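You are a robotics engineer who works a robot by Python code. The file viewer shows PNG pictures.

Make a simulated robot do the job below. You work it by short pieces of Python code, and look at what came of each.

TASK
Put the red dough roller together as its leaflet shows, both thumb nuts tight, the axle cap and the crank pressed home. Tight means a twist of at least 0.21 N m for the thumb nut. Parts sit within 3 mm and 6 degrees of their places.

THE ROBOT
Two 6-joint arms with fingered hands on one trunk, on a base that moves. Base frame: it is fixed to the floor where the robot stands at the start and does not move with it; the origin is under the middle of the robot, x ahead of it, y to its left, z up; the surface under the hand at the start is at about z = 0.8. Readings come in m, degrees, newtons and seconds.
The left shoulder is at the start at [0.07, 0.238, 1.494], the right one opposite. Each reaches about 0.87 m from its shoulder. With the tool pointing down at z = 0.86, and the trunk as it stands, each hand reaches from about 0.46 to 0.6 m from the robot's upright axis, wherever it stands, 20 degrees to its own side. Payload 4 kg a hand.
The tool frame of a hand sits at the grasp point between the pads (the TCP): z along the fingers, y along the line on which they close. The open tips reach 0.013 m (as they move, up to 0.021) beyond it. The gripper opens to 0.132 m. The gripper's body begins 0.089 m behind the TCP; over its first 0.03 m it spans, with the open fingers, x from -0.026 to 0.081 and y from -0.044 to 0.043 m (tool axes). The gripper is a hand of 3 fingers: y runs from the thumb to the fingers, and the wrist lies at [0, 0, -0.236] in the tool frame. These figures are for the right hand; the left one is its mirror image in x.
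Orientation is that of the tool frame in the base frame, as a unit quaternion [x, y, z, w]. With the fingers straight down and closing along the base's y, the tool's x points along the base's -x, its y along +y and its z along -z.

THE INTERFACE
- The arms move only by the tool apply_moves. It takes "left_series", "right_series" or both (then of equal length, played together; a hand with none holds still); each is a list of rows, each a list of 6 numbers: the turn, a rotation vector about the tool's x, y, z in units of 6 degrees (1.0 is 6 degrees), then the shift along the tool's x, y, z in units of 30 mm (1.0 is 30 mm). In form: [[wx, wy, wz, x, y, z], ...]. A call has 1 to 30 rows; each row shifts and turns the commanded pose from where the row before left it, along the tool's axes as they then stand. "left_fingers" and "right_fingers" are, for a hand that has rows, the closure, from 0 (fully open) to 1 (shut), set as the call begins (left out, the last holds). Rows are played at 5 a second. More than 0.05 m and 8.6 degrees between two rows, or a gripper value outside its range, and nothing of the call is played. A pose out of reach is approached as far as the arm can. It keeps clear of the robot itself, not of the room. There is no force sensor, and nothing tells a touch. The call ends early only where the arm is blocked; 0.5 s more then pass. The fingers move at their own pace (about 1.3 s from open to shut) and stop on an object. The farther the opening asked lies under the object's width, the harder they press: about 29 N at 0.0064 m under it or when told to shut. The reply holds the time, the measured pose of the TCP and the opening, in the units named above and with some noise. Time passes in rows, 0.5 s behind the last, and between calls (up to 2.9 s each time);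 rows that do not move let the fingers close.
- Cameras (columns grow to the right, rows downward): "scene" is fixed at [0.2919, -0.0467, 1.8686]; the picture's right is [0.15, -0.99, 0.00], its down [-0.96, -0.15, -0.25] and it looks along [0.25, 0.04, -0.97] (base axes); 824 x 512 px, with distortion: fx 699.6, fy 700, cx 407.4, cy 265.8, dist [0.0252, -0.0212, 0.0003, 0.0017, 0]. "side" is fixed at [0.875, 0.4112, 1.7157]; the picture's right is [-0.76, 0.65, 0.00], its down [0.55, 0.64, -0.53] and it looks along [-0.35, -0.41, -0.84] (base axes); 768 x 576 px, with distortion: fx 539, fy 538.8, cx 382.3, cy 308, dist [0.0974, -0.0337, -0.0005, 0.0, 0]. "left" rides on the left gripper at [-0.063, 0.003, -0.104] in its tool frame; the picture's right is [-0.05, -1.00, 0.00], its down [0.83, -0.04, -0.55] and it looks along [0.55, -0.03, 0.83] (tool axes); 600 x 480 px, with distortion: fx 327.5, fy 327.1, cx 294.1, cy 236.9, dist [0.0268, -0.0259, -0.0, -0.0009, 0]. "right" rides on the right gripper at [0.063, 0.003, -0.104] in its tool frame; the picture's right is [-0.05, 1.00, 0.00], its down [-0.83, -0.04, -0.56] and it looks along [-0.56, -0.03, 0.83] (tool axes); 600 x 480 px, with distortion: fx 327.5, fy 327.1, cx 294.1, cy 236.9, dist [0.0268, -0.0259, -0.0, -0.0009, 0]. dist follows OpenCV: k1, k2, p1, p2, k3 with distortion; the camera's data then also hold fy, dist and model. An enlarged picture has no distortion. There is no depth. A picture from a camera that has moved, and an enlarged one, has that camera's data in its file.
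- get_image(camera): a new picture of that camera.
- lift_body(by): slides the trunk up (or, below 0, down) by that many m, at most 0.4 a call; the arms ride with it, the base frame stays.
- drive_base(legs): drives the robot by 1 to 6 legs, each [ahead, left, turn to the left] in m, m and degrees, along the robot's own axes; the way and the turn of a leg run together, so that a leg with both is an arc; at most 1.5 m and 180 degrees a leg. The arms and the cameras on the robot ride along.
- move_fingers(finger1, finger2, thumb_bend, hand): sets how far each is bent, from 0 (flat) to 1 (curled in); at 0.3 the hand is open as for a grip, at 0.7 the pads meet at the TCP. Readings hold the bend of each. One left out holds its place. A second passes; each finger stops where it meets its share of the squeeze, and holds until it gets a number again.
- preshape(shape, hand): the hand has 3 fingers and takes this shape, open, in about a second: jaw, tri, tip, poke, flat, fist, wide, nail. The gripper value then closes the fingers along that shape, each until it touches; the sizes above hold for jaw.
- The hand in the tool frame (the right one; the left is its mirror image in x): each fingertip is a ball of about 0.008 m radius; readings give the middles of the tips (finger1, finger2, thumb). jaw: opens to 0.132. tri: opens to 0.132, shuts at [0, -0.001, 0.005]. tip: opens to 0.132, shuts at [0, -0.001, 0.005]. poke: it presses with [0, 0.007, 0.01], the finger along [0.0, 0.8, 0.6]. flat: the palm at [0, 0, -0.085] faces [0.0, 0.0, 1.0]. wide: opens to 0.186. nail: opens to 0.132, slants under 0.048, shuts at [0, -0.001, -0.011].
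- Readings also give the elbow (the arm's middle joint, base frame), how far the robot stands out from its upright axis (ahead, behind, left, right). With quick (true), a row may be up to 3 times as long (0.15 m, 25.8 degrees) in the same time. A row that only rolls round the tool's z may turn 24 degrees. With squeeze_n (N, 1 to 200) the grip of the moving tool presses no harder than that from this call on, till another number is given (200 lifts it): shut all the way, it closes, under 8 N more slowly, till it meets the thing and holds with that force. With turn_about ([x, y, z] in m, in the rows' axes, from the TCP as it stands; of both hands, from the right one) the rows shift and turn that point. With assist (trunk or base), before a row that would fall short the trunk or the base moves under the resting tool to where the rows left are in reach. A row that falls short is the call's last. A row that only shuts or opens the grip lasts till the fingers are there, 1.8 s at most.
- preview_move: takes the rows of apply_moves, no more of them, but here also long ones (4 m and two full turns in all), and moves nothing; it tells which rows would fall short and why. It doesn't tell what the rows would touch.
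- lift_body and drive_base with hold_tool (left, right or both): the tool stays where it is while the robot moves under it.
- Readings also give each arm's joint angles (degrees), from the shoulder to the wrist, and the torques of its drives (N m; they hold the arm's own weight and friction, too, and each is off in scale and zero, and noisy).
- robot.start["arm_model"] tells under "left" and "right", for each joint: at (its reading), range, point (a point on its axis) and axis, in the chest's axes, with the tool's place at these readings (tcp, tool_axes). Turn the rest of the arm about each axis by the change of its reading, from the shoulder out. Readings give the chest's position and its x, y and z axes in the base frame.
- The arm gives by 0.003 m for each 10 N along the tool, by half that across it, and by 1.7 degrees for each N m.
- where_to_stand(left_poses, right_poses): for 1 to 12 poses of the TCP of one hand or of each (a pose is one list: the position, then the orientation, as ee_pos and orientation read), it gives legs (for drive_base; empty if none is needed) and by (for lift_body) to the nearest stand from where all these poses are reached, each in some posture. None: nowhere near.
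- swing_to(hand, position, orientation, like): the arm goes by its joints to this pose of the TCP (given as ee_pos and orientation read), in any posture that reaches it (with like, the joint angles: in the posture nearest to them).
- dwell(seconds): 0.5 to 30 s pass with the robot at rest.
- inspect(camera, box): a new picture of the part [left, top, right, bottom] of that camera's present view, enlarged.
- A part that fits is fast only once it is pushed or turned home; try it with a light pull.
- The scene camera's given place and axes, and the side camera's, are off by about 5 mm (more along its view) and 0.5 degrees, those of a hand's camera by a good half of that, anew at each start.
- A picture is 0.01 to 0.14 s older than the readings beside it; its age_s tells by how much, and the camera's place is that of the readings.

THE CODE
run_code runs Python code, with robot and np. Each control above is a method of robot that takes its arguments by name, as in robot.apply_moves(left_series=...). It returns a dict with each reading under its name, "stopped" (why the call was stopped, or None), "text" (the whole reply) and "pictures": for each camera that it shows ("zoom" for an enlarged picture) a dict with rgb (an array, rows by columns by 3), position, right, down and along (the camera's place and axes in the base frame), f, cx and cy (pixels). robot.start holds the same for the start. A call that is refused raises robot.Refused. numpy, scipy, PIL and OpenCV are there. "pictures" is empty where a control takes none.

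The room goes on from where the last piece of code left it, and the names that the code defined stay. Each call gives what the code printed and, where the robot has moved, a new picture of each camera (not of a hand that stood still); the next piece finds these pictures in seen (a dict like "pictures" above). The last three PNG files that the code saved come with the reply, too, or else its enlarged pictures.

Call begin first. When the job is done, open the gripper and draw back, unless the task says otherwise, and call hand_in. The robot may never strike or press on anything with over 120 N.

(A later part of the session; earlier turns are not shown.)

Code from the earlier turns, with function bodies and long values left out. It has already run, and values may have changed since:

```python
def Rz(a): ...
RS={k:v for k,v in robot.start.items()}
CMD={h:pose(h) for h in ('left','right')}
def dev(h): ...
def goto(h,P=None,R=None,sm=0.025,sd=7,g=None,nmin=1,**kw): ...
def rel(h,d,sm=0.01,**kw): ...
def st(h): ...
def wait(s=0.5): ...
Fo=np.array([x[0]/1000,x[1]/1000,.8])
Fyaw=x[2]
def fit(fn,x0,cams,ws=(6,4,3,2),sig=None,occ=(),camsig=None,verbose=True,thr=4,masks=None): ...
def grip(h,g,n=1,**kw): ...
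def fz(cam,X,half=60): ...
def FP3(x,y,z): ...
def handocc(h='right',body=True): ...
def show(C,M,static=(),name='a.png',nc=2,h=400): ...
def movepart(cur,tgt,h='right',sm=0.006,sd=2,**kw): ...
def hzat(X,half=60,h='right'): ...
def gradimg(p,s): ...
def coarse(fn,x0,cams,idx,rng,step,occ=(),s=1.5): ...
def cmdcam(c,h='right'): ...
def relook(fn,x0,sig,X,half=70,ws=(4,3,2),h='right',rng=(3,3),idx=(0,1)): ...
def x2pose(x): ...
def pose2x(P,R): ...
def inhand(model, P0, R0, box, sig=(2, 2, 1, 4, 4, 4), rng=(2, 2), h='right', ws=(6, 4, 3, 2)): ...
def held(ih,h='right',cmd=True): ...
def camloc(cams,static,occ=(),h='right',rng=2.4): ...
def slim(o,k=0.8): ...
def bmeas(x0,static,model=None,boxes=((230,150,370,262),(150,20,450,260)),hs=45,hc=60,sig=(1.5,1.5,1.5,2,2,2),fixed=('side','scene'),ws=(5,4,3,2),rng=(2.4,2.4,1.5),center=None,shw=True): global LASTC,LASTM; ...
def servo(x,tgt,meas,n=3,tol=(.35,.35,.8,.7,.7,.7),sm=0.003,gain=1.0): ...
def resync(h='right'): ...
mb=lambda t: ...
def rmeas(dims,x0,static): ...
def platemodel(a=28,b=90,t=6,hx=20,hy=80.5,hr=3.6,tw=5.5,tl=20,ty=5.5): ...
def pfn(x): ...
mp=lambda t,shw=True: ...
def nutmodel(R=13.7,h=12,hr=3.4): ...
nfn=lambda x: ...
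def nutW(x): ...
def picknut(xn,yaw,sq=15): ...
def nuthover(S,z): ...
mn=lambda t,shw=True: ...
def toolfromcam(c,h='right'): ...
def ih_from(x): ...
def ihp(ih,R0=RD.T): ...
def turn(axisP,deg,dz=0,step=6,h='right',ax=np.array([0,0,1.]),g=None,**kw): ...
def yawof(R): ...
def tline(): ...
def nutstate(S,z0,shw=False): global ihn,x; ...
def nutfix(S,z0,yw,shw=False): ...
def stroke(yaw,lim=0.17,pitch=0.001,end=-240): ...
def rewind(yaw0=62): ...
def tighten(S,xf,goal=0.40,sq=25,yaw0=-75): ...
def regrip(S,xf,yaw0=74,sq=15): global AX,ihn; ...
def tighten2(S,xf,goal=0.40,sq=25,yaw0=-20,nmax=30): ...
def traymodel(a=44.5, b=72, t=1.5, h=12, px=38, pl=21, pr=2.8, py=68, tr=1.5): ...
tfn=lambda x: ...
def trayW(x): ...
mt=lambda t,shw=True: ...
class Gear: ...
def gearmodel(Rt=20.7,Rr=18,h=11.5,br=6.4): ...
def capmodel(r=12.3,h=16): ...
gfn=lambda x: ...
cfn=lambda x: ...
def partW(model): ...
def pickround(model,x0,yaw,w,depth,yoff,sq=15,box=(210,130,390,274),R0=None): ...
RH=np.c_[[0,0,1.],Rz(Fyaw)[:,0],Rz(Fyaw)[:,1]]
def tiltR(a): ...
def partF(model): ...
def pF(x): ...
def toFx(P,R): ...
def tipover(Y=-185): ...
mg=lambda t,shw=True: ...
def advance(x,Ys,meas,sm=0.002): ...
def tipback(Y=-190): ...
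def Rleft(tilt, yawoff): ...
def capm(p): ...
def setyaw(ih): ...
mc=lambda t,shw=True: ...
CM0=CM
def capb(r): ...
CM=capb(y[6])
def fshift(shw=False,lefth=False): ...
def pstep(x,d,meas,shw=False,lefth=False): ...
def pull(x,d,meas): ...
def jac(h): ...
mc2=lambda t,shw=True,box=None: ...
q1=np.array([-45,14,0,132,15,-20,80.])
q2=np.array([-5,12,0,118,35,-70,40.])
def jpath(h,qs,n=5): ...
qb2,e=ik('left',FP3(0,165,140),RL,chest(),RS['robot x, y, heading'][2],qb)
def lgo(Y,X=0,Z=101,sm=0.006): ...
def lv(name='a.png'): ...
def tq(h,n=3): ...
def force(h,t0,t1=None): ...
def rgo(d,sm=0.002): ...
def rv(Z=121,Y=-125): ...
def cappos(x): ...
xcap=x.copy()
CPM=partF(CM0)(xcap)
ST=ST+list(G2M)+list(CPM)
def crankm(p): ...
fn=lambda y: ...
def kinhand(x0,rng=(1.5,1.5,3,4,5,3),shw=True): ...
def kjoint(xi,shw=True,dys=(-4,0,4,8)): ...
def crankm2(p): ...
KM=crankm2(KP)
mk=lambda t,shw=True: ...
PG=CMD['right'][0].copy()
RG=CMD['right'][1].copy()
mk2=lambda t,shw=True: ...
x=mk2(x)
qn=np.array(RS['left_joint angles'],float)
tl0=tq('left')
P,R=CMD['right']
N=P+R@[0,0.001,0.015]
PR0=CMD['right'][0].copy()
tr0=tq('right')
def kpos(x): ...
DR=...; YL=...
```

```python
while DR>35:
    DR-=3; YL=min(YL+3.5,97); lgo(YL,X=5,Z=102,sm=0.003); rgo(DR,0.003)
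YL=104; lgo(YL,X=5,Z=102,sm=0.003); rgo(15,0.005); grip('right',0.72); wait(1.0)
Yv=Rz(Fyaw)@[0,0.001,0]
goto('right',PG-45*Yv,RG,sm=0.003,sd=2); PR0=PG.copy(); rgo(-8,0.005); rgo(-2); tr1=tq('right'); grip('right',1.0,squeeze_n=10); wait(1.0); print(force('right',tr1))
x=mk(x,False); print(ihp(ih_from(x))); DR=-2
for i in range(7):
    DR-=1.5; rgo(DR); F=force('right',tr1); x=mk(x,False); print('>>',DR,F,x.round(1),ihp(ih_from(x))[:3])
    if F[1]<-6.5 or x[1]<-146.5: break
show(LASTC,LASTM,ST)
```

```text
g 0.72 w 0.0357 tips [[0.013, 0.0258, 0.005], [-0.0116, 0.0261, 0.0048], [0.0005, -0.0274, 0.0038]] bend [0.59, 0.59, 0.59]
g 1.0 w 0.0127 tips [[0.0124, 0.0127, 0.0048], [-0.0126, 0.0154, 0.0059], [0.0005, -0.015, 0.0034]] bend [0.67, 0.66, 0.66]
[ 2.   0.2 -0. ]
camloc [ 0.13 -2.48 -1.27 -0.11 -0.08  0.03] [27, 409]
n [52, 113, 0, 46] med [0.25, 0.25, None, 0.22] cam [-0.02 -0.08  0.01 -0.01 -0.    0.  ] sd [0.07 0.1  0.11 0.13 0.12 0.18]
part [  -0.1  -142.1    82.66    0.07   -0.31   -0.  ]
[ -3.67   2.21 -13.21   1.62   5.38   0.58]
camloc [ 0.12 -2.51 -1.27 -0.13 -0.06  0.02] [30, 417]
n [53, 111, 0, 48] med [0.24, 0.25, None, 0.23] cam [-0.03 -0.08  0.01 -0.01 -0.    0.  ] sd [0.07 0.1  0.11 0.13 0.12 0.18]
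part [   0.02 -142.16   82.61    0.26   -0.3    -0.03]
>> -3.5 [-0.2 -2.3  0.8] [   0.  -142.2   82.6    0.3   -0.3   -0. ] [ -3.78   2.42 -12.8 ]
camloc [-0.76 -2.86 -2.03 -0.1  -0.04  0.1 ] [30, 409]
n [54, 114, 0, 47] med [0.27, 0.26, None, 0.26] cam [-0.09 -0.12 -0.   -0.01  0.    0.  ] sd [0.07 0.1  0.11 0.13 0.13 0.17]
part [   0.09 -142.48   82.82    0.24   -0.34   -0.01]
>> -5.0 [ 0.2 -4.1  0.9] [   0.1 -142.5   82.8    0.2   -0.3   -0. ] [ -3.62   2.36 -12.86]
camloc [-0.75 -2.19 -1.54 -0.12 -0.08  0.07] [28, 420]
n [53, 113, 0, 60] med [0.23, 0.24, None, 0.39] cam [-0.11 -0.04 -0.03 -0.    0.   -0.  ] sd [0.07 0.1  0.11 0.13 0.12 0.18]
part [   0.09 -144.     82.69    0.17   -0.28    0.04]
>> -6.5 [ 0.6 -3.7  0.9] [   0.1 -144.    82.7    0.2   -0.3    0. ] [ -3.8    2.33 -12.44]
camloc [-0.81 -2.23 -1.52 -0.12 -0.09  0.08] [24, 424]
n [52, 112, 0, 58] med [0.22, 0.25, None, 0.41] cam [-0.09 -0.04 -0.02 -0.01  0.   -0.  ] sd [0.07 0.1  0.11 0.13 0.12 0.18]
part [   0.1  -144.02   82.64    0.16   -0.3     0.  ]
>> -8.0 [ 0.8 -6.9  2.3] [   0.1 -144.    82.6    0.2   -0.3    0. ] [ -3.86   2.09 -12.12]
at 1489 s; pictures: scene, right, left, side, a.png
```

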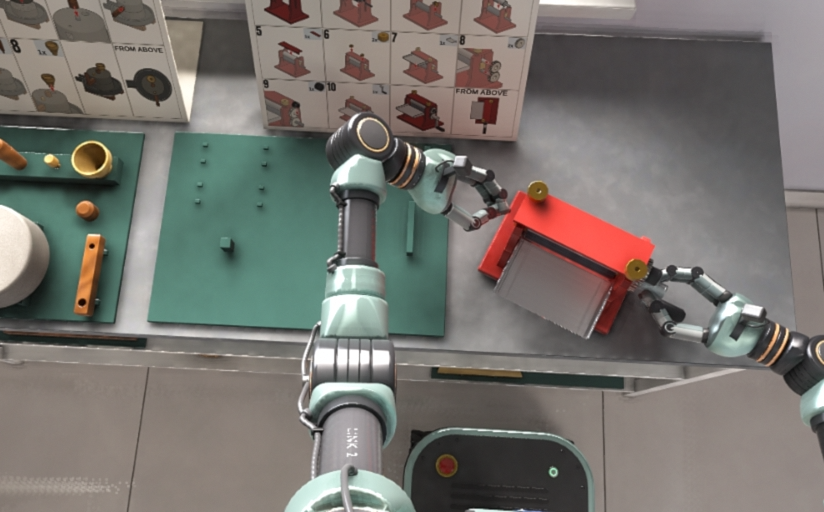

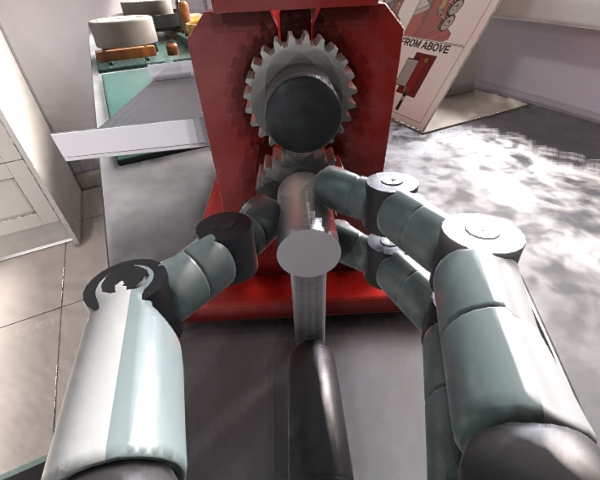

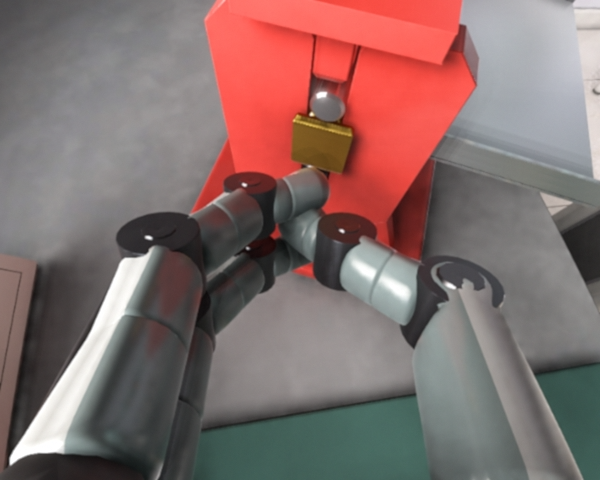

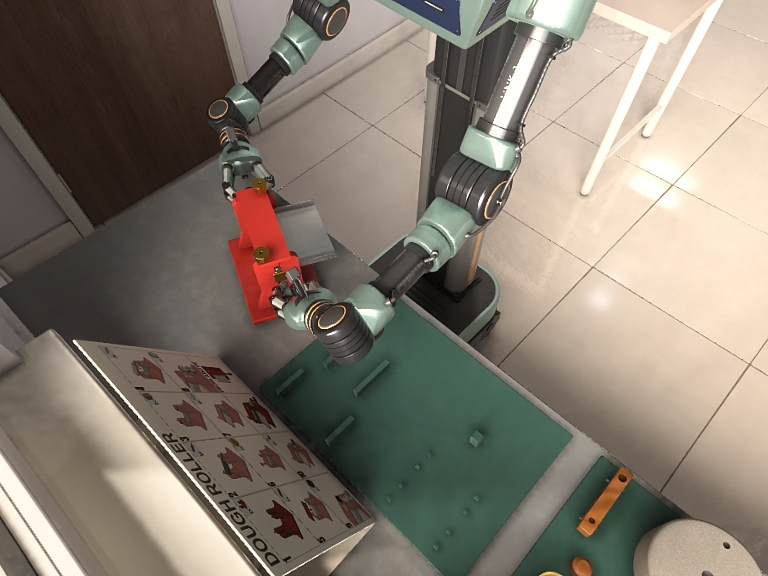

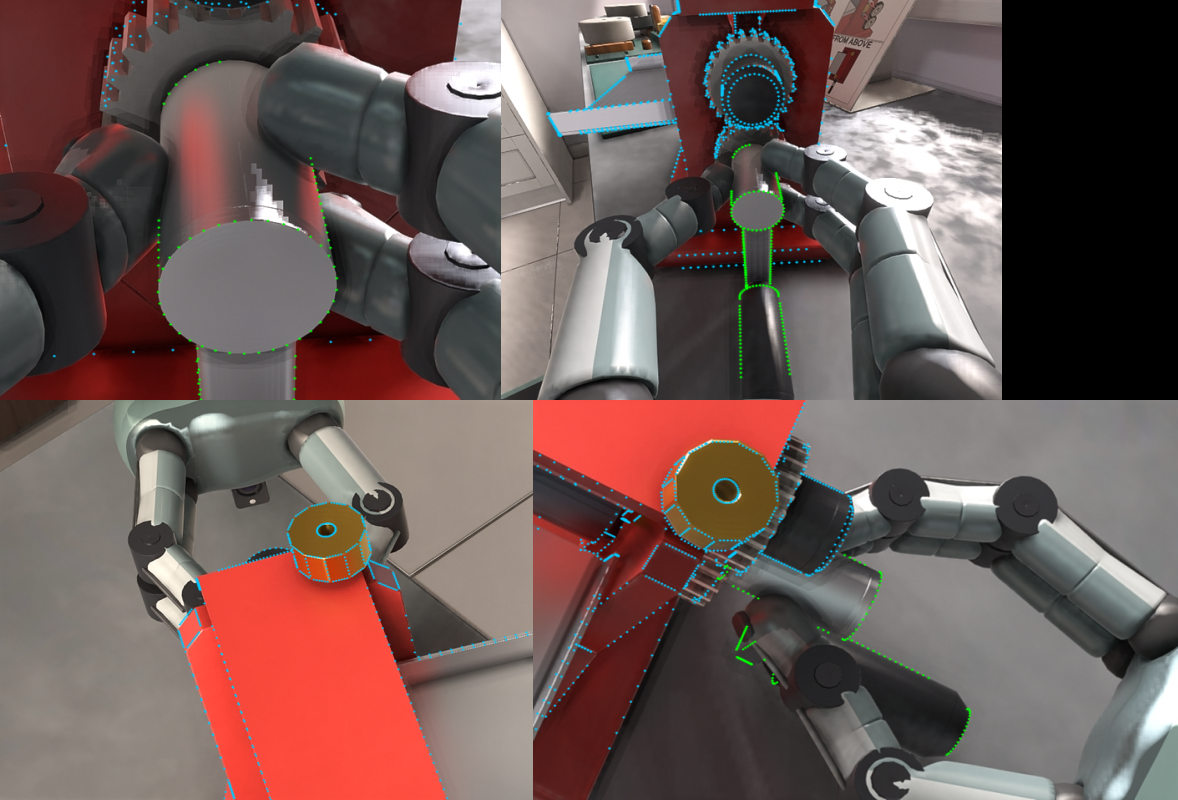

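```python
DR-=1.5; rgo(DR); F=force('right',tr1); x=mk(x,False); print('>>',DR,F,x.round(1),ihp(ih_from(x))[:3])
for i in range(10):
    DR+=0.8 if i else 3.0; rgo(DR); wait(); x=mk(x,False); print('>>',round(DR,1),x.round(1))
    if x[1]>-143.4: break
grip('right',0.72); wait(0.6); rgo(-65,0.005); wait(); x=mk2(x); xcr=x.copy()
```

```text
camloc [-0.12 -2.06 -1.71 -0.05 -0.1   0.05] [23, 439]
n [42, 111, 0, 50] med [0.44, 0.43, None, 0.44] cam [-0.02 -0.02 -0.03  0.   -0.   -0.  ] sd [0.09 0.13 0.15 0.16 0.15 0.23]
part [  -0.05 -148.09   80.19   -0.05   -0.35    0.26]
>> -9.5 [-0.5  1.3  0.5] [  -0.1 -148.1   80.2   -0.1   -0.3    0.3] [ -6.08   1.97 -10.85]
camloc [-0.74 -2.28 -1.12 -0.09 -0.12  0.07] [21, 431]
n [41, 108, 0, 58] med [0.54, 0.34, None, 0.4] cam [-0.02 -0.02 -0.01 -0.   -0.    0.  ] sd [0.09 0.15 0.16 0.16 0.17 0.23]
part [   0.18 -145.78   80.74   -0.17   -0.35    0.75]
>> -6.5 [   0.2 -145.8   80.7   -0.2   -0.4    0.8]
camloc [-0.66 -2.31 -1.11 -0.1  -0.13  0.07] [24, 428]
n [45, 109, 0, 53] med [0.56, 0.45, None, 0.36] cam [-0.03 -0.   -0.02 -0.   -0.    0.  ] sd [0.08 0.16 0.17 0.15 0.18 0.22]
part [   0.1  -145.66   81.     -0.1    -0.26    0.65]
>> -5.7 [   0.1 -145.7   81.    -0.1   -0.3    0.7]
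camloc [-0.28 -2.15 -2.21 -0.12 -0.1   0.04] [18, 419]
n [53, 113, 0, 60] med [0.27, 0.25, None, 0.34] cam [-0.07 -0.   -0.05 -0.    0.   -0.  ] sd [0.07 0.09 0.11 0.14 0.12 0.19]
part [  -0.08 -145.38   82.02   -0.11    1.1     0.26]
>> -4.9 [  -0.1 -145.4   82.    -0.1    1.1    0.3]
camloc [-0.3  -2.17 -2.21 -0.13 -0.1   0.04] [15, 423]
n [53, 112, 0, 59] med [0.27, 0.25, None, 0.32] cam [-0.07 -0.01 -0.05 -0.    0.   -0.  ] sd [0.07 0.1  0.11 0.14 0.12 0.19]
part [  -0.09 -145.4    82.02   -0.12    1.12    0.25]
>> -4.1 [  -0.1 -145.4   82.    -0.1    1.1    0.3]
camloc [-0.87 -2.6  -1.1  -0.1  -0.14  0.11] [23, 421]
n [53, 114, 0, 57] med [0.18, 0.25, None, 0.45] cam [-0.11 -0.06 -0.01 -0.    0.   -0.  ] sd [0.07 0.1  0.11 0.13 0.12 0.17]
part [   0.03 -144.32   82.22   -0.13    0.28    0.2 ]
>> -3.3 [   0.  -144.3   82.2   -0.1    0.3    0.2]
camloc [-0.38 -2.5  -1.16 -0.16 -0.11  0.12] [27, 403]
n [53, 112, 0, 52] med [0.29, 0.25, None, 0.42] cam [-0.12 -0.1  -0.01 -0.01  0.    0.  ] sd [0.07 0.1  0.11 0.14 0.12 0.19]
part [   0.02 -143.37   82.37   -0.14    0.18    0.22]
>> -2.5 [   0.  -143.4   82.4   -0.1    0.2    0.2]
g 0.72 w 0.0363 tips [[0.0116, 0.0259, 0.0051], [-0.0117, 0.0264, 0.0059], [0.0002, -0.0284, 0.0036]] bend [0.59, 0.59, 0.59]
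camloc [-0.45 -1.76 -1.44 -0.15 -0.02  0.1 ] [53, 462]
n [99, 147, 0, 90] med [0.29, 0.26, None, 0.42] cam [-0.08 -0.12 -0.01 -0.    0.    0.  ] sd [0.08 0.12 0.12 0.11 0.14 0.17]
part [   0.04 -143.42   82.15   -0.08    1.05    0.27]
at 1502 s; pictures: scene, right, side, a.png
```

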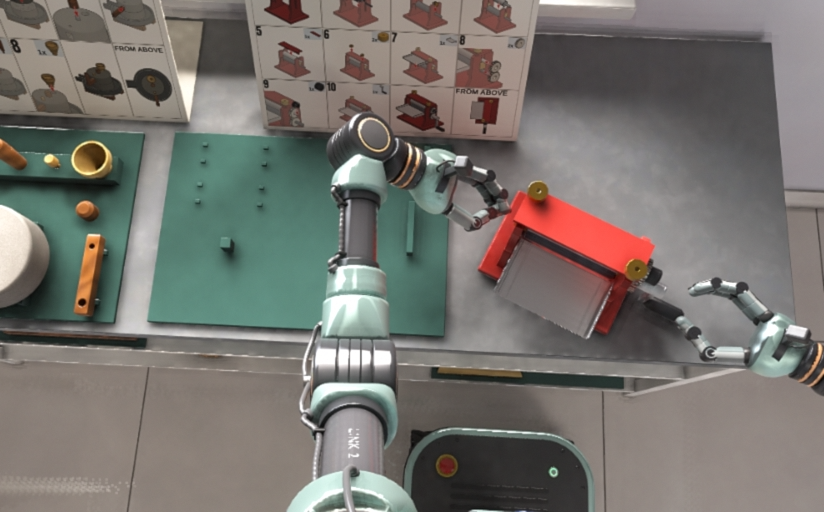

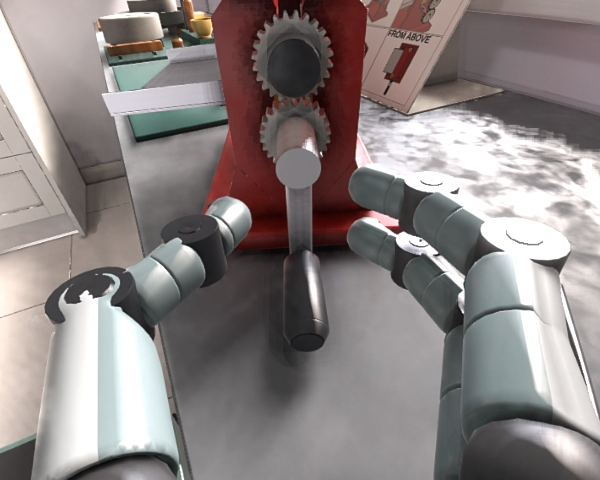

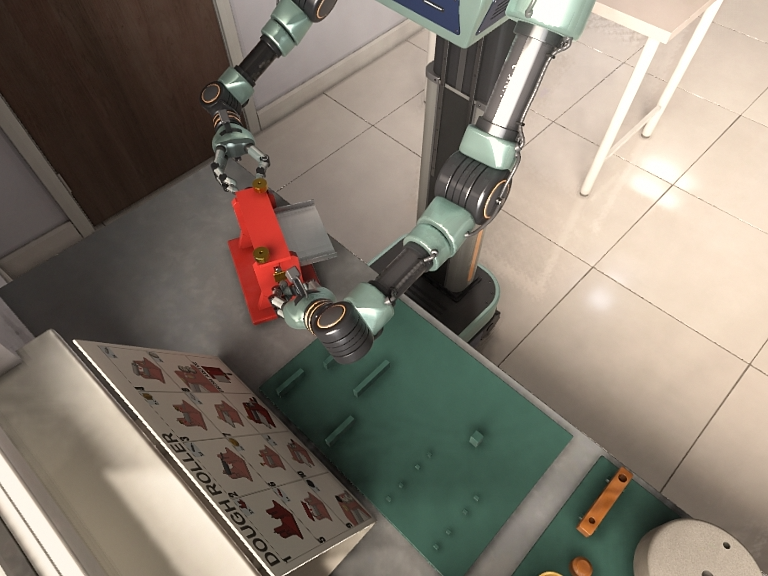

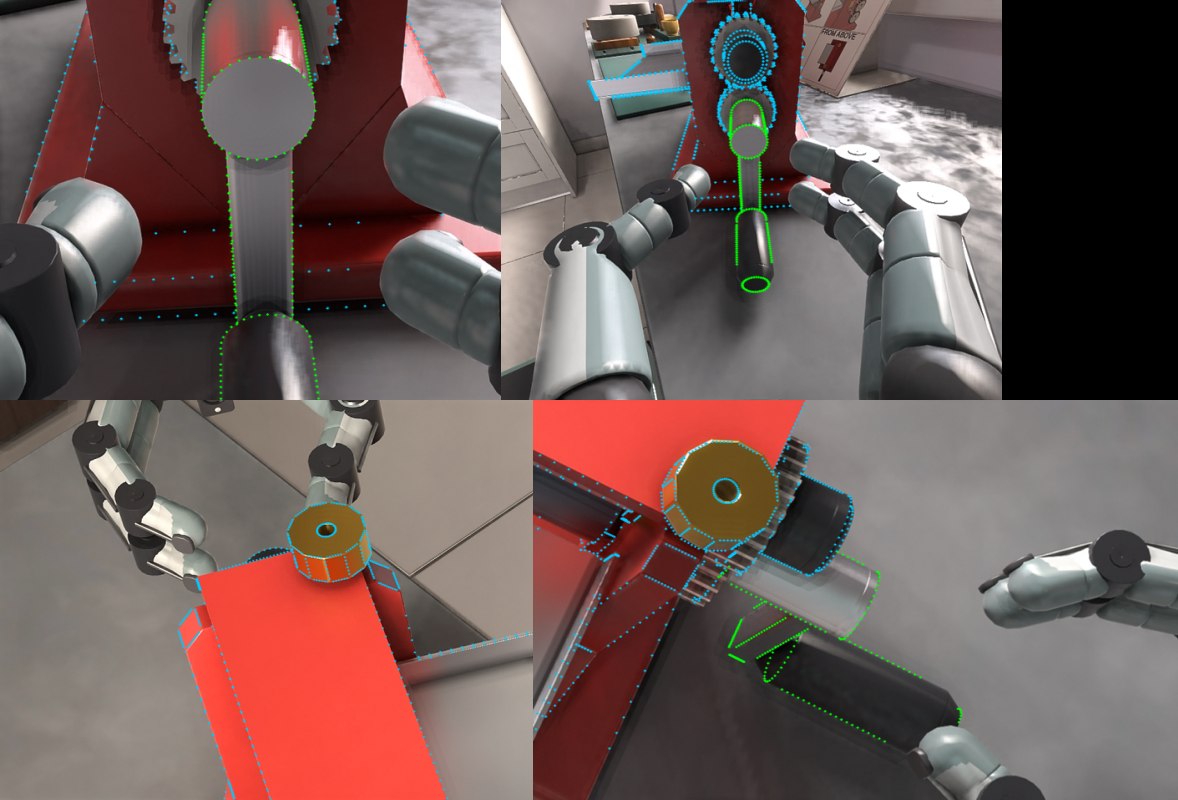

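```python
RP=tiltR(87)
goto('right',FP3(0.5,-190,125.3),RP,sm=0.005,sd=2); grip('right',1.0,squeeze_n=200); wait(1.5); print(RS['right_fingertips'])
lgo(98,X=5,Z=102,sm=0.002); tl0=tq('left'); YL=98
for i in range(9):
    YL-=1.5; lgo(YL,X=5,Z=102,sm=0.002); F=force('left',tl0)
    if F[1]<-5: break
print('left',YL,F)
PR0=CMD['right'][0].copy(); rgo(44,0.004); rgo(48); tr0=tq('right'); DR=48
for i in range(10):
    DR+=2; rgo(DR); F=force('right',tr0); print(DR,F,(Rz(Fyaw).T@dev('right')[0]).round(1))
    if F[1]>8: break
rv(110,-130); fshift(lefth=True)
```

```text
g 1.0 w 0.0 tips [[0.0128, 0.0012, 0.003], [-0.0114, 0.0, 0.0041], [0.0001, -0.0019, 0.0013]] bend [0.73, 0.73, 0.74]
[[0.0117, 0.0002, 0.0026], [-0.0115, -0.0012, 0.003], [-0.0002, 0.0, 0.0]]
left 89.0 [-1.1 -6.4  0.3]
50 [-0.1  0.7 -0.6] [-1.4 -0.   1.7]
52 [-0.8  1.6 -0.3] [-0.4 -1.2  1. ]
54 [-0.1  1.5 -0.5] [-1.3 -0.2  0.8]
56 [-0.2  2.8 -0.5] [-1.1 -0.3  1. ]
58 [-0.4  5.1 -0.5] [-1.6 -1.4  1.6]
60 [-0.9  9.4 -2. ] [-0.4 -3.   1.2]
frame shift [ 0.17 -0.16  0.  ]
at 1533 s; pictures: scene, right, left, side, b.png
```

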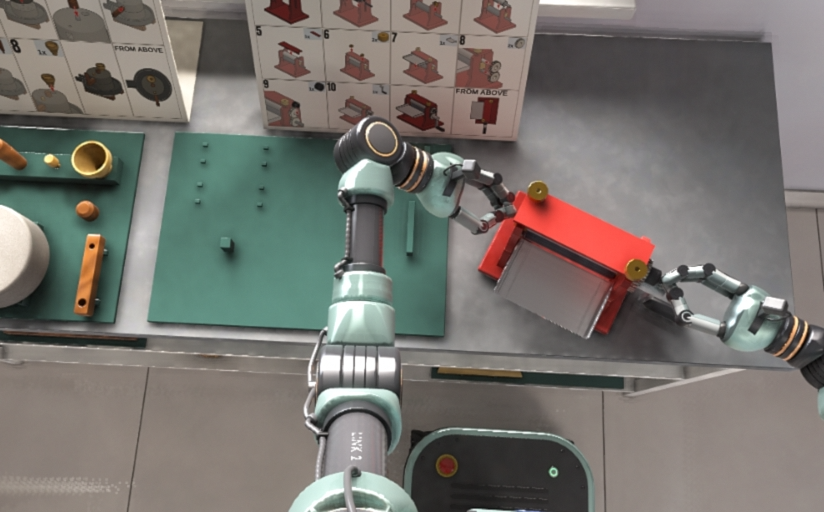

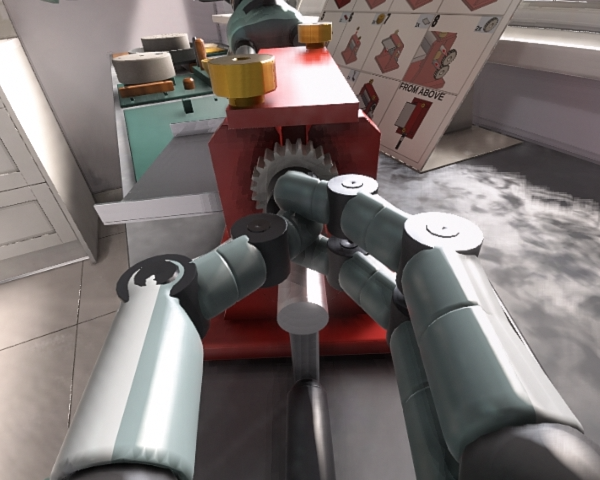

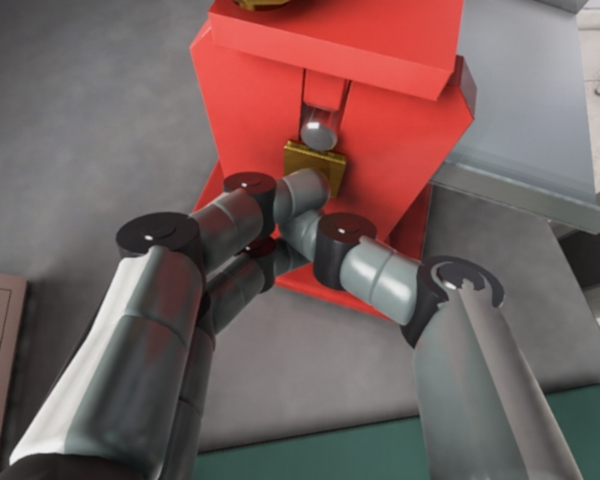

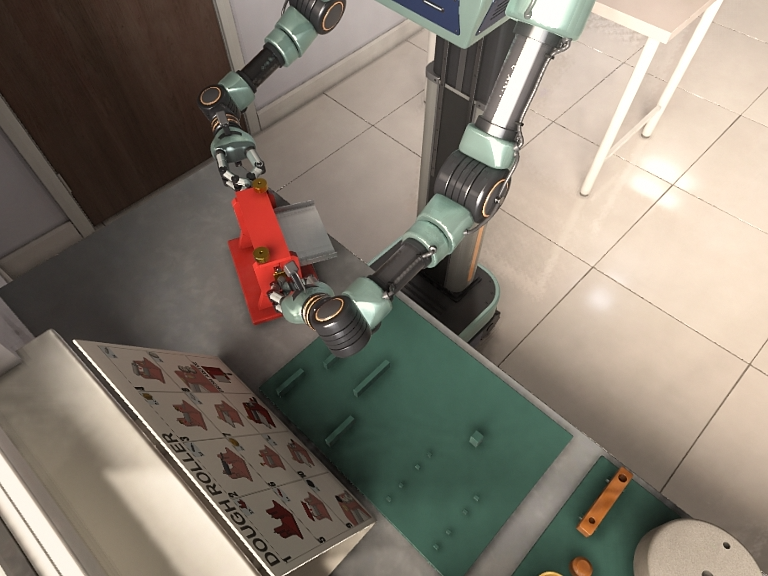

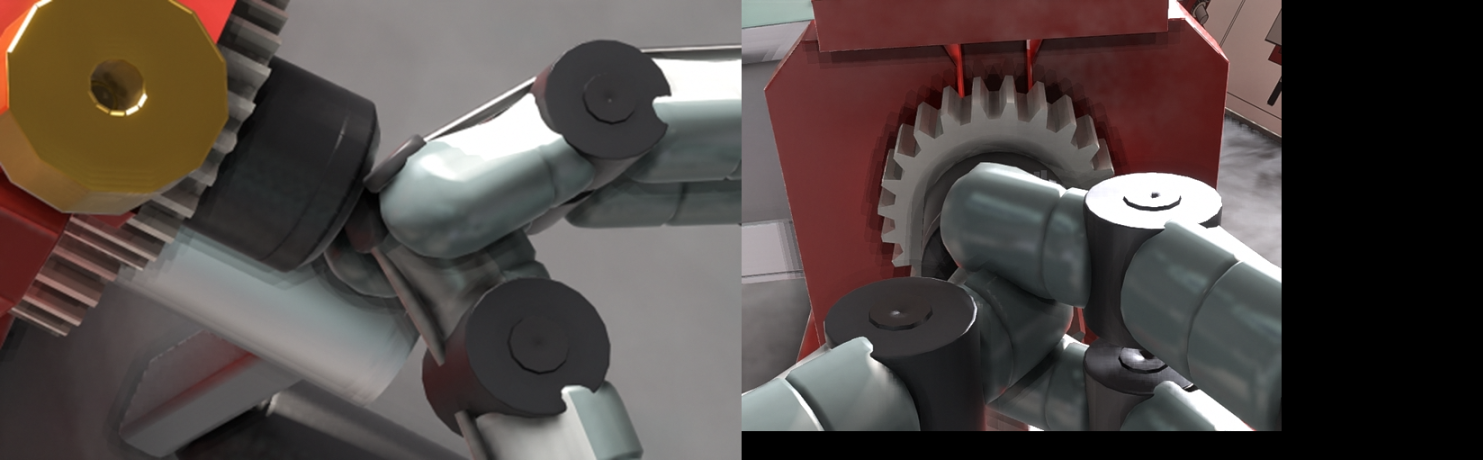

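```python
for i in range(9):
    DR+=2.2; YL-=2.6; lgo(YL,X=5,Z=102,sm=0.002); rgo(DR); F=force('right',tr0); FL=force('left',tl0,np.array(RS['left_joint torques']))
    print(round(DR,1),round(YL,1),'R',F,'L',FL,'cap',cappos(xcap).round(1))
    d=fshift(lefth=True)
    if F[1]>44 or abs(d[1])>1.5 or abs(d[2])>0.7: break
rv(110,-130)
while DR>56:
    DR-=3; YL=min(YL+3.5,97); lgo(YL,X=5,Z=102,sm=0.003); rgo(DR,0.003)
YL=98; lgo(YL,X=5,Z=102,sm=0.003); rgo(0,0.005); grip('right',0.72); wait(1.0)
xcap=bmeas(xcap,[m for m in ST if not any(m is g for g in CPM)],CM,boxes=(hzat(pF(xcap)[0],60),(100,0,500,320)),hs=45,hc=50,sig=(1.5,1.5,1.5,.01,4,4),rng=(2,2,2))
```

```text
62.2 86.4 R [-0.3 17.1 -3.9] L [ -0.9 -13.6   1.9] cap [  -0.2 -119.3  120.7   -0.     1.6   -1.7]
frame shift [ 0.17 -0.15 -0.  ]
64.4 83.8 R [-0.6 22.8 -5.4] L [ -1.3 -18.3   2.6] cap [  -0.2 -119.3  120.7   -0.     1.6   -1.7]
frame shift [ 0.17 -0.15  0.01]
66.6 81.2 R [-2.7 29.6 -6.8] L [ -1.9 -22.9   2.5] cap [  -0.2 -119.3  120.7   -0.     1.6   -1.7]
frame shift [ 0.17 -0.14  0.01]
68.8 78.6 R [-2.6 35.1 -6.9] L [ -3.1 -28.2   3.2] cap [  -0.2 -119.3  120.7   -0.     1.6   -1.7]
frame shift [ 0.17 -0.15  0.02]
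71.0 76.0 R [-1.6 40.6 -9.6] L [ -3.7 -32.5   3.2] cap [  -0.2 -119.3  120.7   -0.     1.7   -1.7]
frame shift [ 0.17 -0.14  0.02]
73.2 73.4 R [-2.1 47.  -9.2] L [ -3.2 -36.6   5.5] cap [  -0.2 -119.3  120.7   -0.     1.6   -1.7]
frame shift [ 0.17 -0.15  0.02]
g 0.72 w 0.036 tips [[0.0113, 0.026, 0.0054], [-0.0117, 0.0262, 0.0048], [0.0008, -0.0272, 0.0041]] bend [0.59, 0.59, 0.59]
camloc [ 0.36 -2.86 -1.71 -0.08 -0.03  0.14] [123, 733]
n [68, 69, 8, 50] med [0.3, 0.27, 0.35, 0.39] cam [-0.01 -0.06 -0.03 -0.   -0.    0.01] sd [0.06 0.08 0.07 0.01 0.42 0.35]
part [  -0.   -119.34  120.47   -0.      0.98   -1.18]
at 1560 s; pictures: scene, right, left, side, b.png, a.png
```

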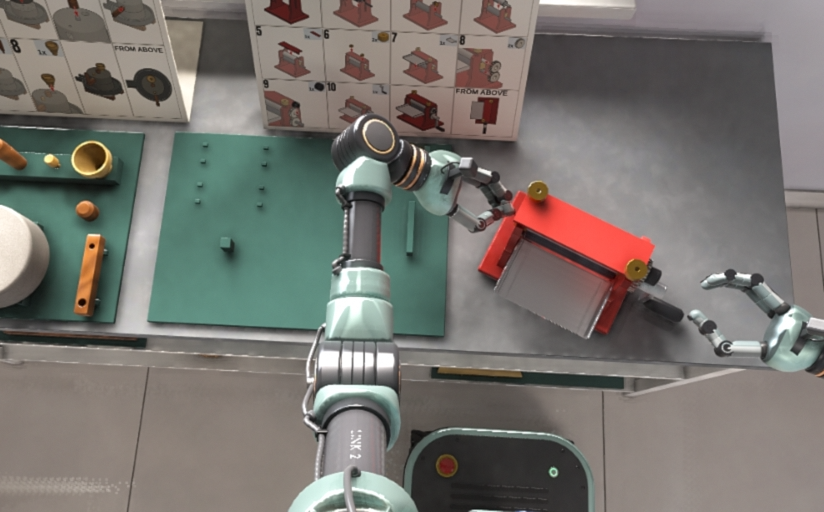

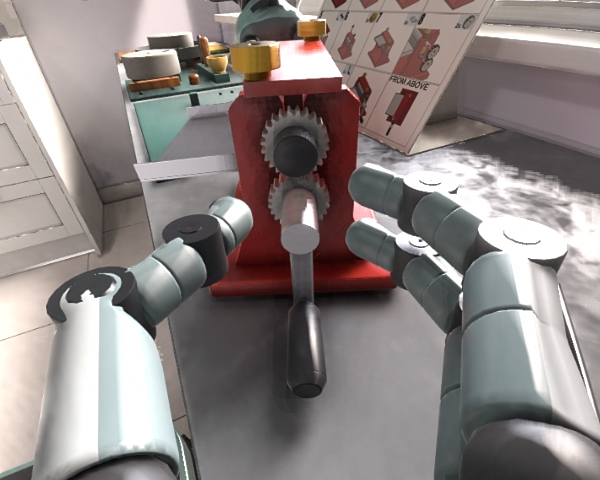

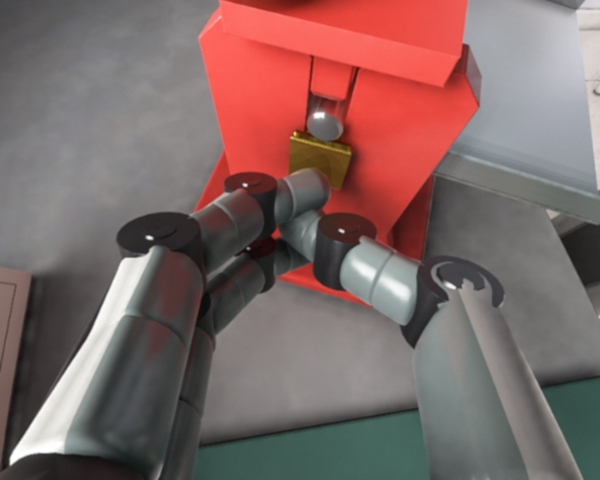

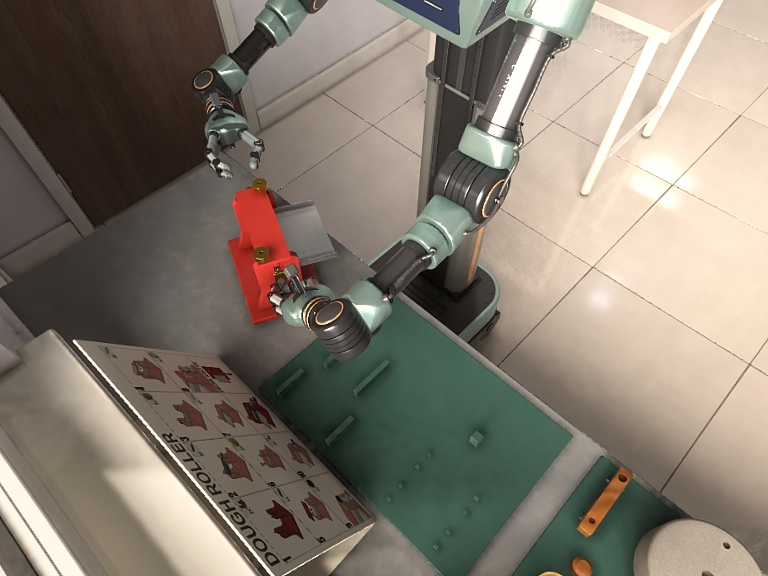

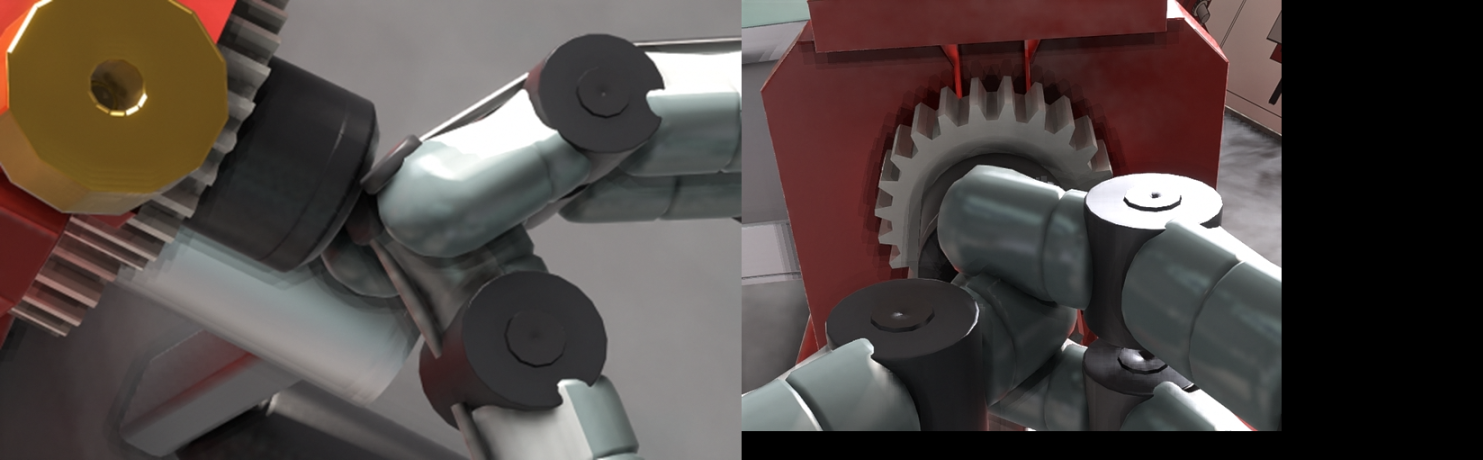

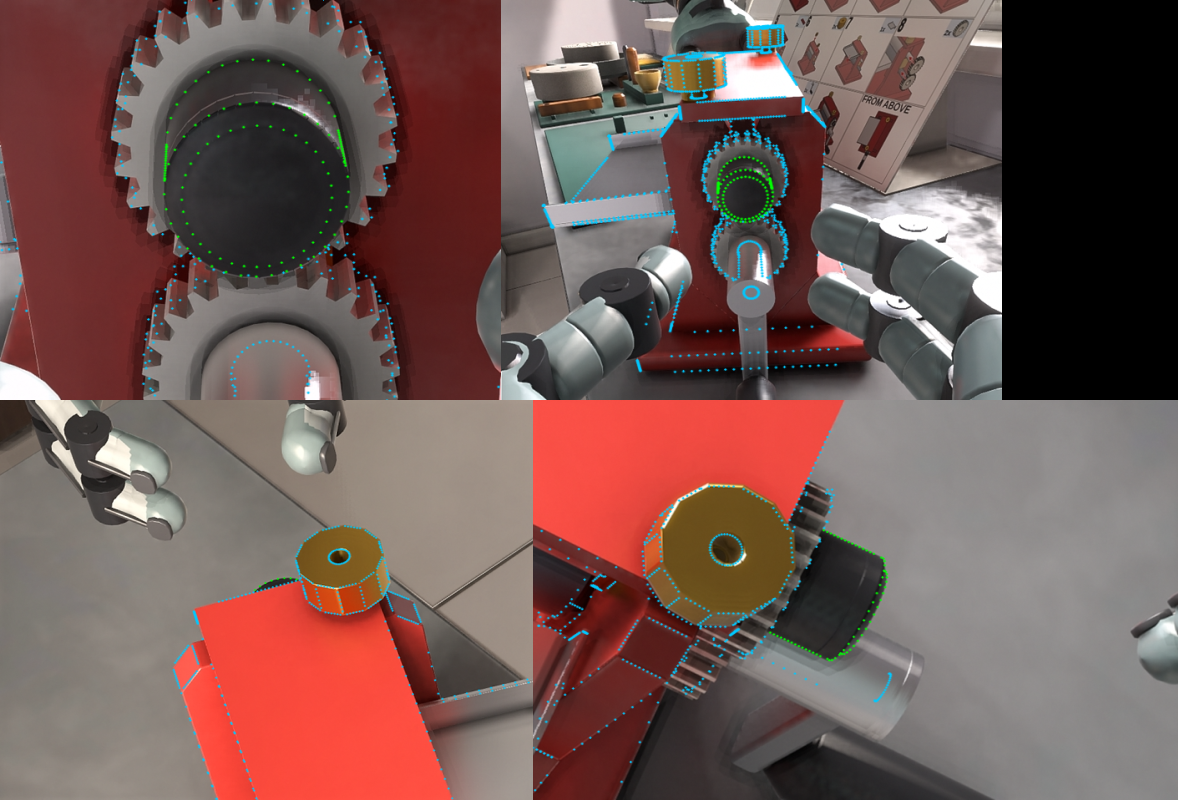

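```python
ST=[m for m in ST if not any(m is g for g in CPM)]; CPM=partF(CM0)(xcap); ST=ST+list(CPM)
goto('right',PG-65*Yv,RG,sm=0.005,sd=2); PR0=PG+[0,0,0.0003]; rgo(-10,0.005); rgo(-3.5); tr1=tq('right'); grip('right',1.0,squeeze_n=200); wait(1.0)
x=mk(xcr,False); print(ihp(ih_from(x)))
lgo(90,X=5,Z=102,sm=0.002); YL=90; DR=-3.5
for i in range(8):
    DR+=2; rgo(DR); F=force('right',tr1); x=mk(x,False); print('>>',DR,F,x.round(2),ihp(ih_from(x))[:3],RS['right_gripper_width'])
    if F[1]>18: break
show(LASTC,LASTM,ST); fshift(lefth=True)
```

```text
g 1.0 w 0.011 tips [[0.0124, 0.0126, 0.0043], [-0.012, 0.0153, 0.0049], [0.0006, -0.0139, 0.0035]] bend [0.68, 0.66, 0.67]
camloc [-0.9  -2.39 -1.14 -0.07 -0.02 -0.02] [40, 408]
n [50, 112, 0, 62] med [0.47, 0.25, None, 0.27] cam [-0.01  0.02 -0.04 -0.    0.   -0.  ] sd [0.07 0.11 0.12 0.13 0.13 0.18]
part [   0.46 -144.15   81.68   -1.52    0.69    0.21]
[ -5.63   2.86 -13.46   1.82   6.43   2.49]
camloc [-0.81 -2.28 -1.15 -0.11 -0.02  0.01] [41, 400]
n [50, 113, 0, 66] med [0.37, 0.25, None, 0.28] cam [-0.02  0.   -0.01 -0.    0.   -0.  ] sd [0.07 0.1  0.11 0.13 0.12 0.18]
part [   0.47 -144.25   82.22   -1.75   -0.22   -0.12]
>> -1.5 [ 1.3  4.5 -0.7] [   0.47 -144.25   82.22   -1.75   -0.22   -0.12] [ -5.28   3.17 -13.98] 0.0114
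camloc [ 0.04 -2.79 -2.22 -0.15 -0.08  0.04] [38, 407]
n [49, 112, 0, 57] med [0.22, 0.25, None, 0.36] cam [-0.11 -0.17 -0.2  -0.    0.01 -0.  ] sd [0.07 0.1  0.11 0.13 0.12 0.18]
part [   0.65 -143.67   82.4    -1.85   -0.26   -0.26]
>> 0.5 [ 1.9  8.  -2.3] [   0.65 -143.67   82.4    -1.85   -0.26   -0.26] [ -5.12   3.25 -14.42] 0.0115
camloc [-0.48 -3.   -1.28 -0.12 -0.07 -0.01] [43, 401]
n [48, 112, 0, 54] med [0.34, 0.27, None, 0.31] cam [-0.08  0.01 -0.02 -0.01  0.   -0.  ] sd [0.07 0.1  0.12 0.13 0.13 0.2 ]
part [   0.82 -142.55   82.24   -2.03   -0.26   -0.33]
>> 2.5 [ 1.5 10.6 -2.3] [   0.82 -142.55   82.24   -2.03   -0.26   -0.33] [ -5.32   3.3  -14.4 ] 0.0118
camloc [-0.54 -2.8  -1.23 -0.11 -0.07 -0.  ] [44, 405]
n [47, 112, 0, 57] med [0.25, 0.25, None, 0.19] cam [-0.06 -0.05 -0.01 -0.    0.   -0.  ] sd [0.07 0.1  0.11 0.13 0.12 0.19]
part [   0.83 -142.25   82.33   -2.17   -0.29   -0.38]
>> 4.5 [ 1.7 14.1 -3.1] [   0.83 -142.25   82.33   -2.17   -0.29   -0.38] [ -5.21   3.33 -14.78] 0.0118
camloc [-0.31 -3.06 -1.98 -0.11  0.   -0.03] [44, 400]
n [47, 110, 0, 63] med [0.25, 0.25, None, 0.26] cam [-0.06 -0.04 -0.03 -0.01  0.01 -0.01] sd [0.07 0.1  0.11 0.13 0.13 0.2 ]
part [   0.86 -142.17   82.33   -2.14   -0.24   -0.36]
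>> 6.5 [ 1.4 17.4 -3.9] [   0.86 -142.17   82.33   -2.14   -0.24   -0.36] [ -5.2    3.31 -15.1 ] 0.0119
camloc [-0.29 -3.06 -1.91 -0.12  0.01 -0.03] [46, 400]
n [49, 112, 0, 52] med [0.25, 0.25, None, 0.27] cam [-0.05 -0.02 -0.02 -0.01  0.01 -0.01] sd [0.07 0.1  0.11 0.14 0.13 0.21]
part [   0.87 -142.16   82.32   -2.12   -0.26   -0.32]
>> 8.5 [ 1.9 21.5 -4.9] [   0.87 -142.16   82.32   -2.12   -0.26   -0.32] [ -5.22   3.3  -15.35] 0.0123
frame shift [ 0.11 -0.15  0.04]
at 1580 s; pictures: scene, right, left, side, a.png
```

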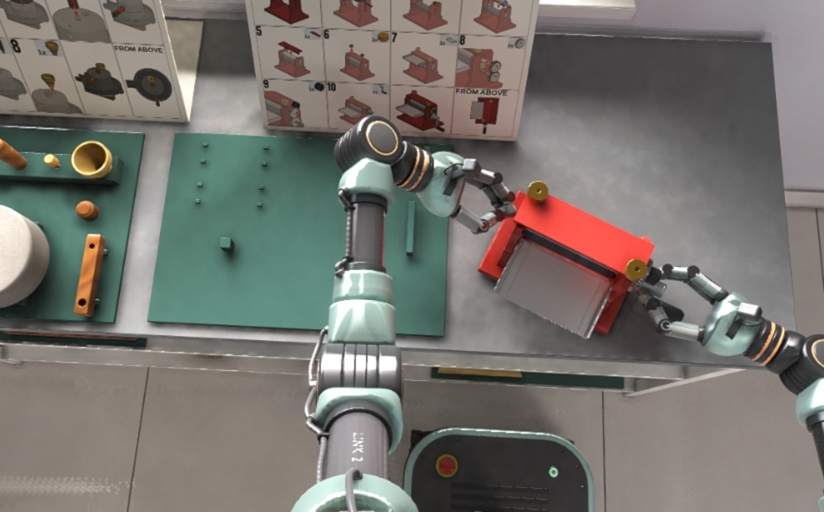

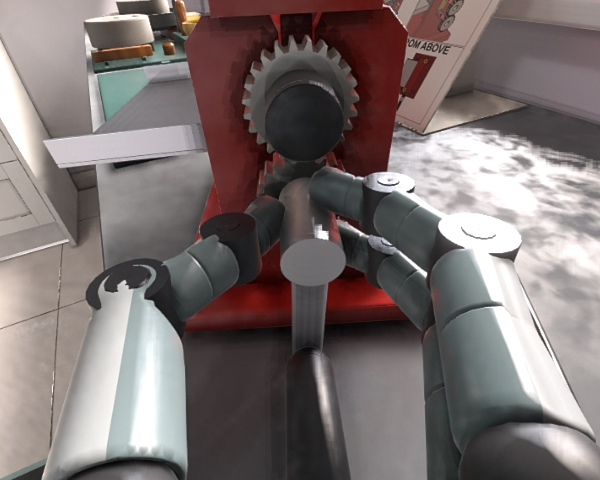

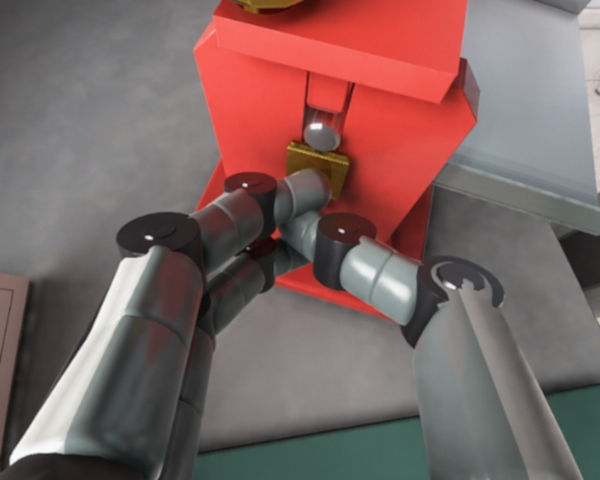

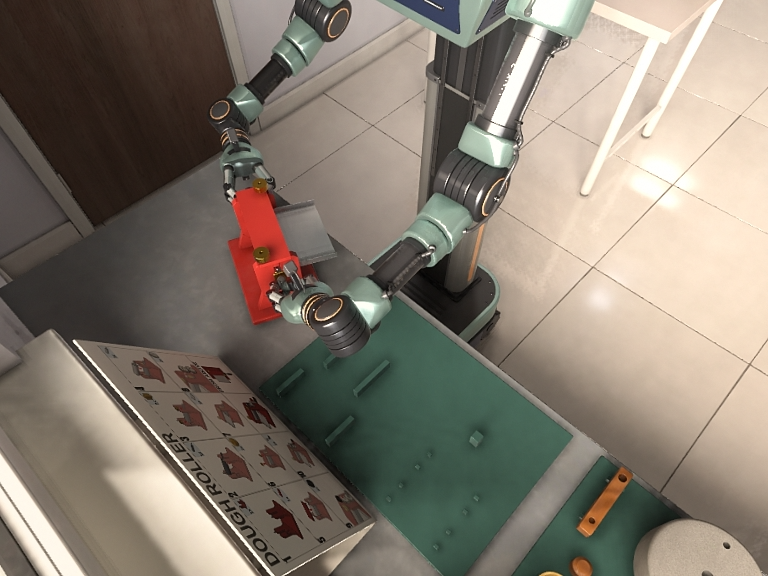

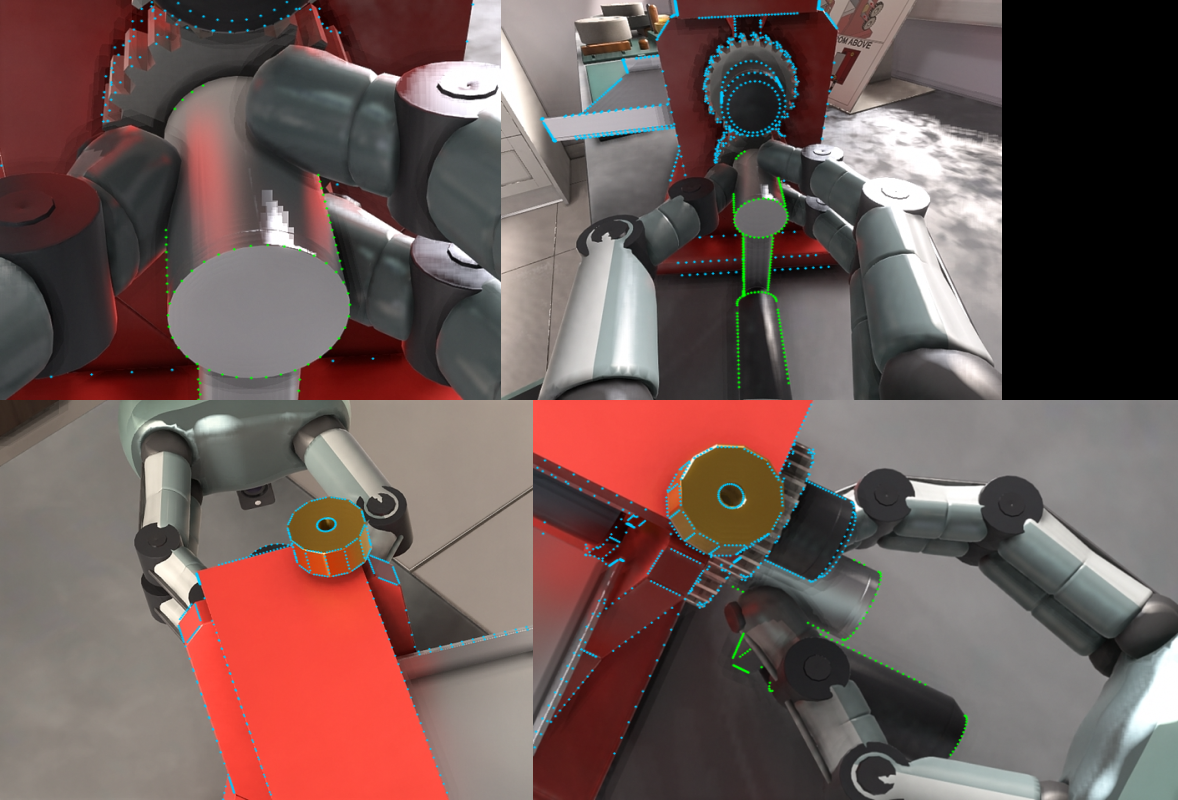

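```python
rgo(2.0); lgo(93,X=5,Z=102,sm=0.002); wait(); x=mk(x,False); print(force('right',tr1))
t=x.copy(); t[0]=0.3; t[3]=0.1; movepart(pF(x),pF(t),sm=0.001,sd=1); wait(); x=mk(t,False); print(force('right',tr1))
grip('right',0.72); wait(0.6); lgo(98,X=5,Z=102,sm=0.002); rel('right',-65*Yv,sm=0.005); wait(2); x=mk2(x); xcr=x.copy()
```

```text
camloc [-0.4  -2.45 -0.9  -0.1  -0.01 -0.08] [40, 399]
n [48, 112, 0, 59] med [0.27, 0.26, None, 0.26] cam [-0.02 -0.01 -0.02 -0.    0.   -0.01] sd [0.07 0.1  0.12 0.13 0.13 0.19]
part [   0.83 -142.31   82.23   -2.18   -0.25   -0.35]
[ 2.9  5.  -0.9]
camloc [-0.79 -3.9  -1.5  -0.11 -0.06  0.02] [39, 396]
n [48, 113, 0, 50] med [0.28, 0.24, None, 0.24] cam [-0.04 -0.08 -0.   -0.    0.   -0.  ] sd [0.07 0.1  0.11 0.13 0.13 0.19]
part [   0.81 -142.24   82.24   -1.24   -0.26   -0.34]
[ 0.7  6.1 -0.6]
g 0.72 w 0.0382 tips [[0.0118, 0.026, 0.0049], [-0.0121, 0.0266, 0.0044], [-0.0004, -0.0274, 0.0046]] bend [0.59, 0.59, 0.59]
camloc [-0.59 -1.97 -1.33 -0.1   0.08  0.02] [43, 476]
n [104, 146, 0, 78] med [0.25, 0.25, None, 0.24] cam [-0.03 -0.06  0.02 -0.    0.   -0.  ] sd [0.08 0.12 0.12 0.11 0.15 0.16]
part [   0.76 -142.27   82.21   -1.82   -0.37   -0.22]
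at 1593 s; pictures: scene, right, left, side, a.png
```

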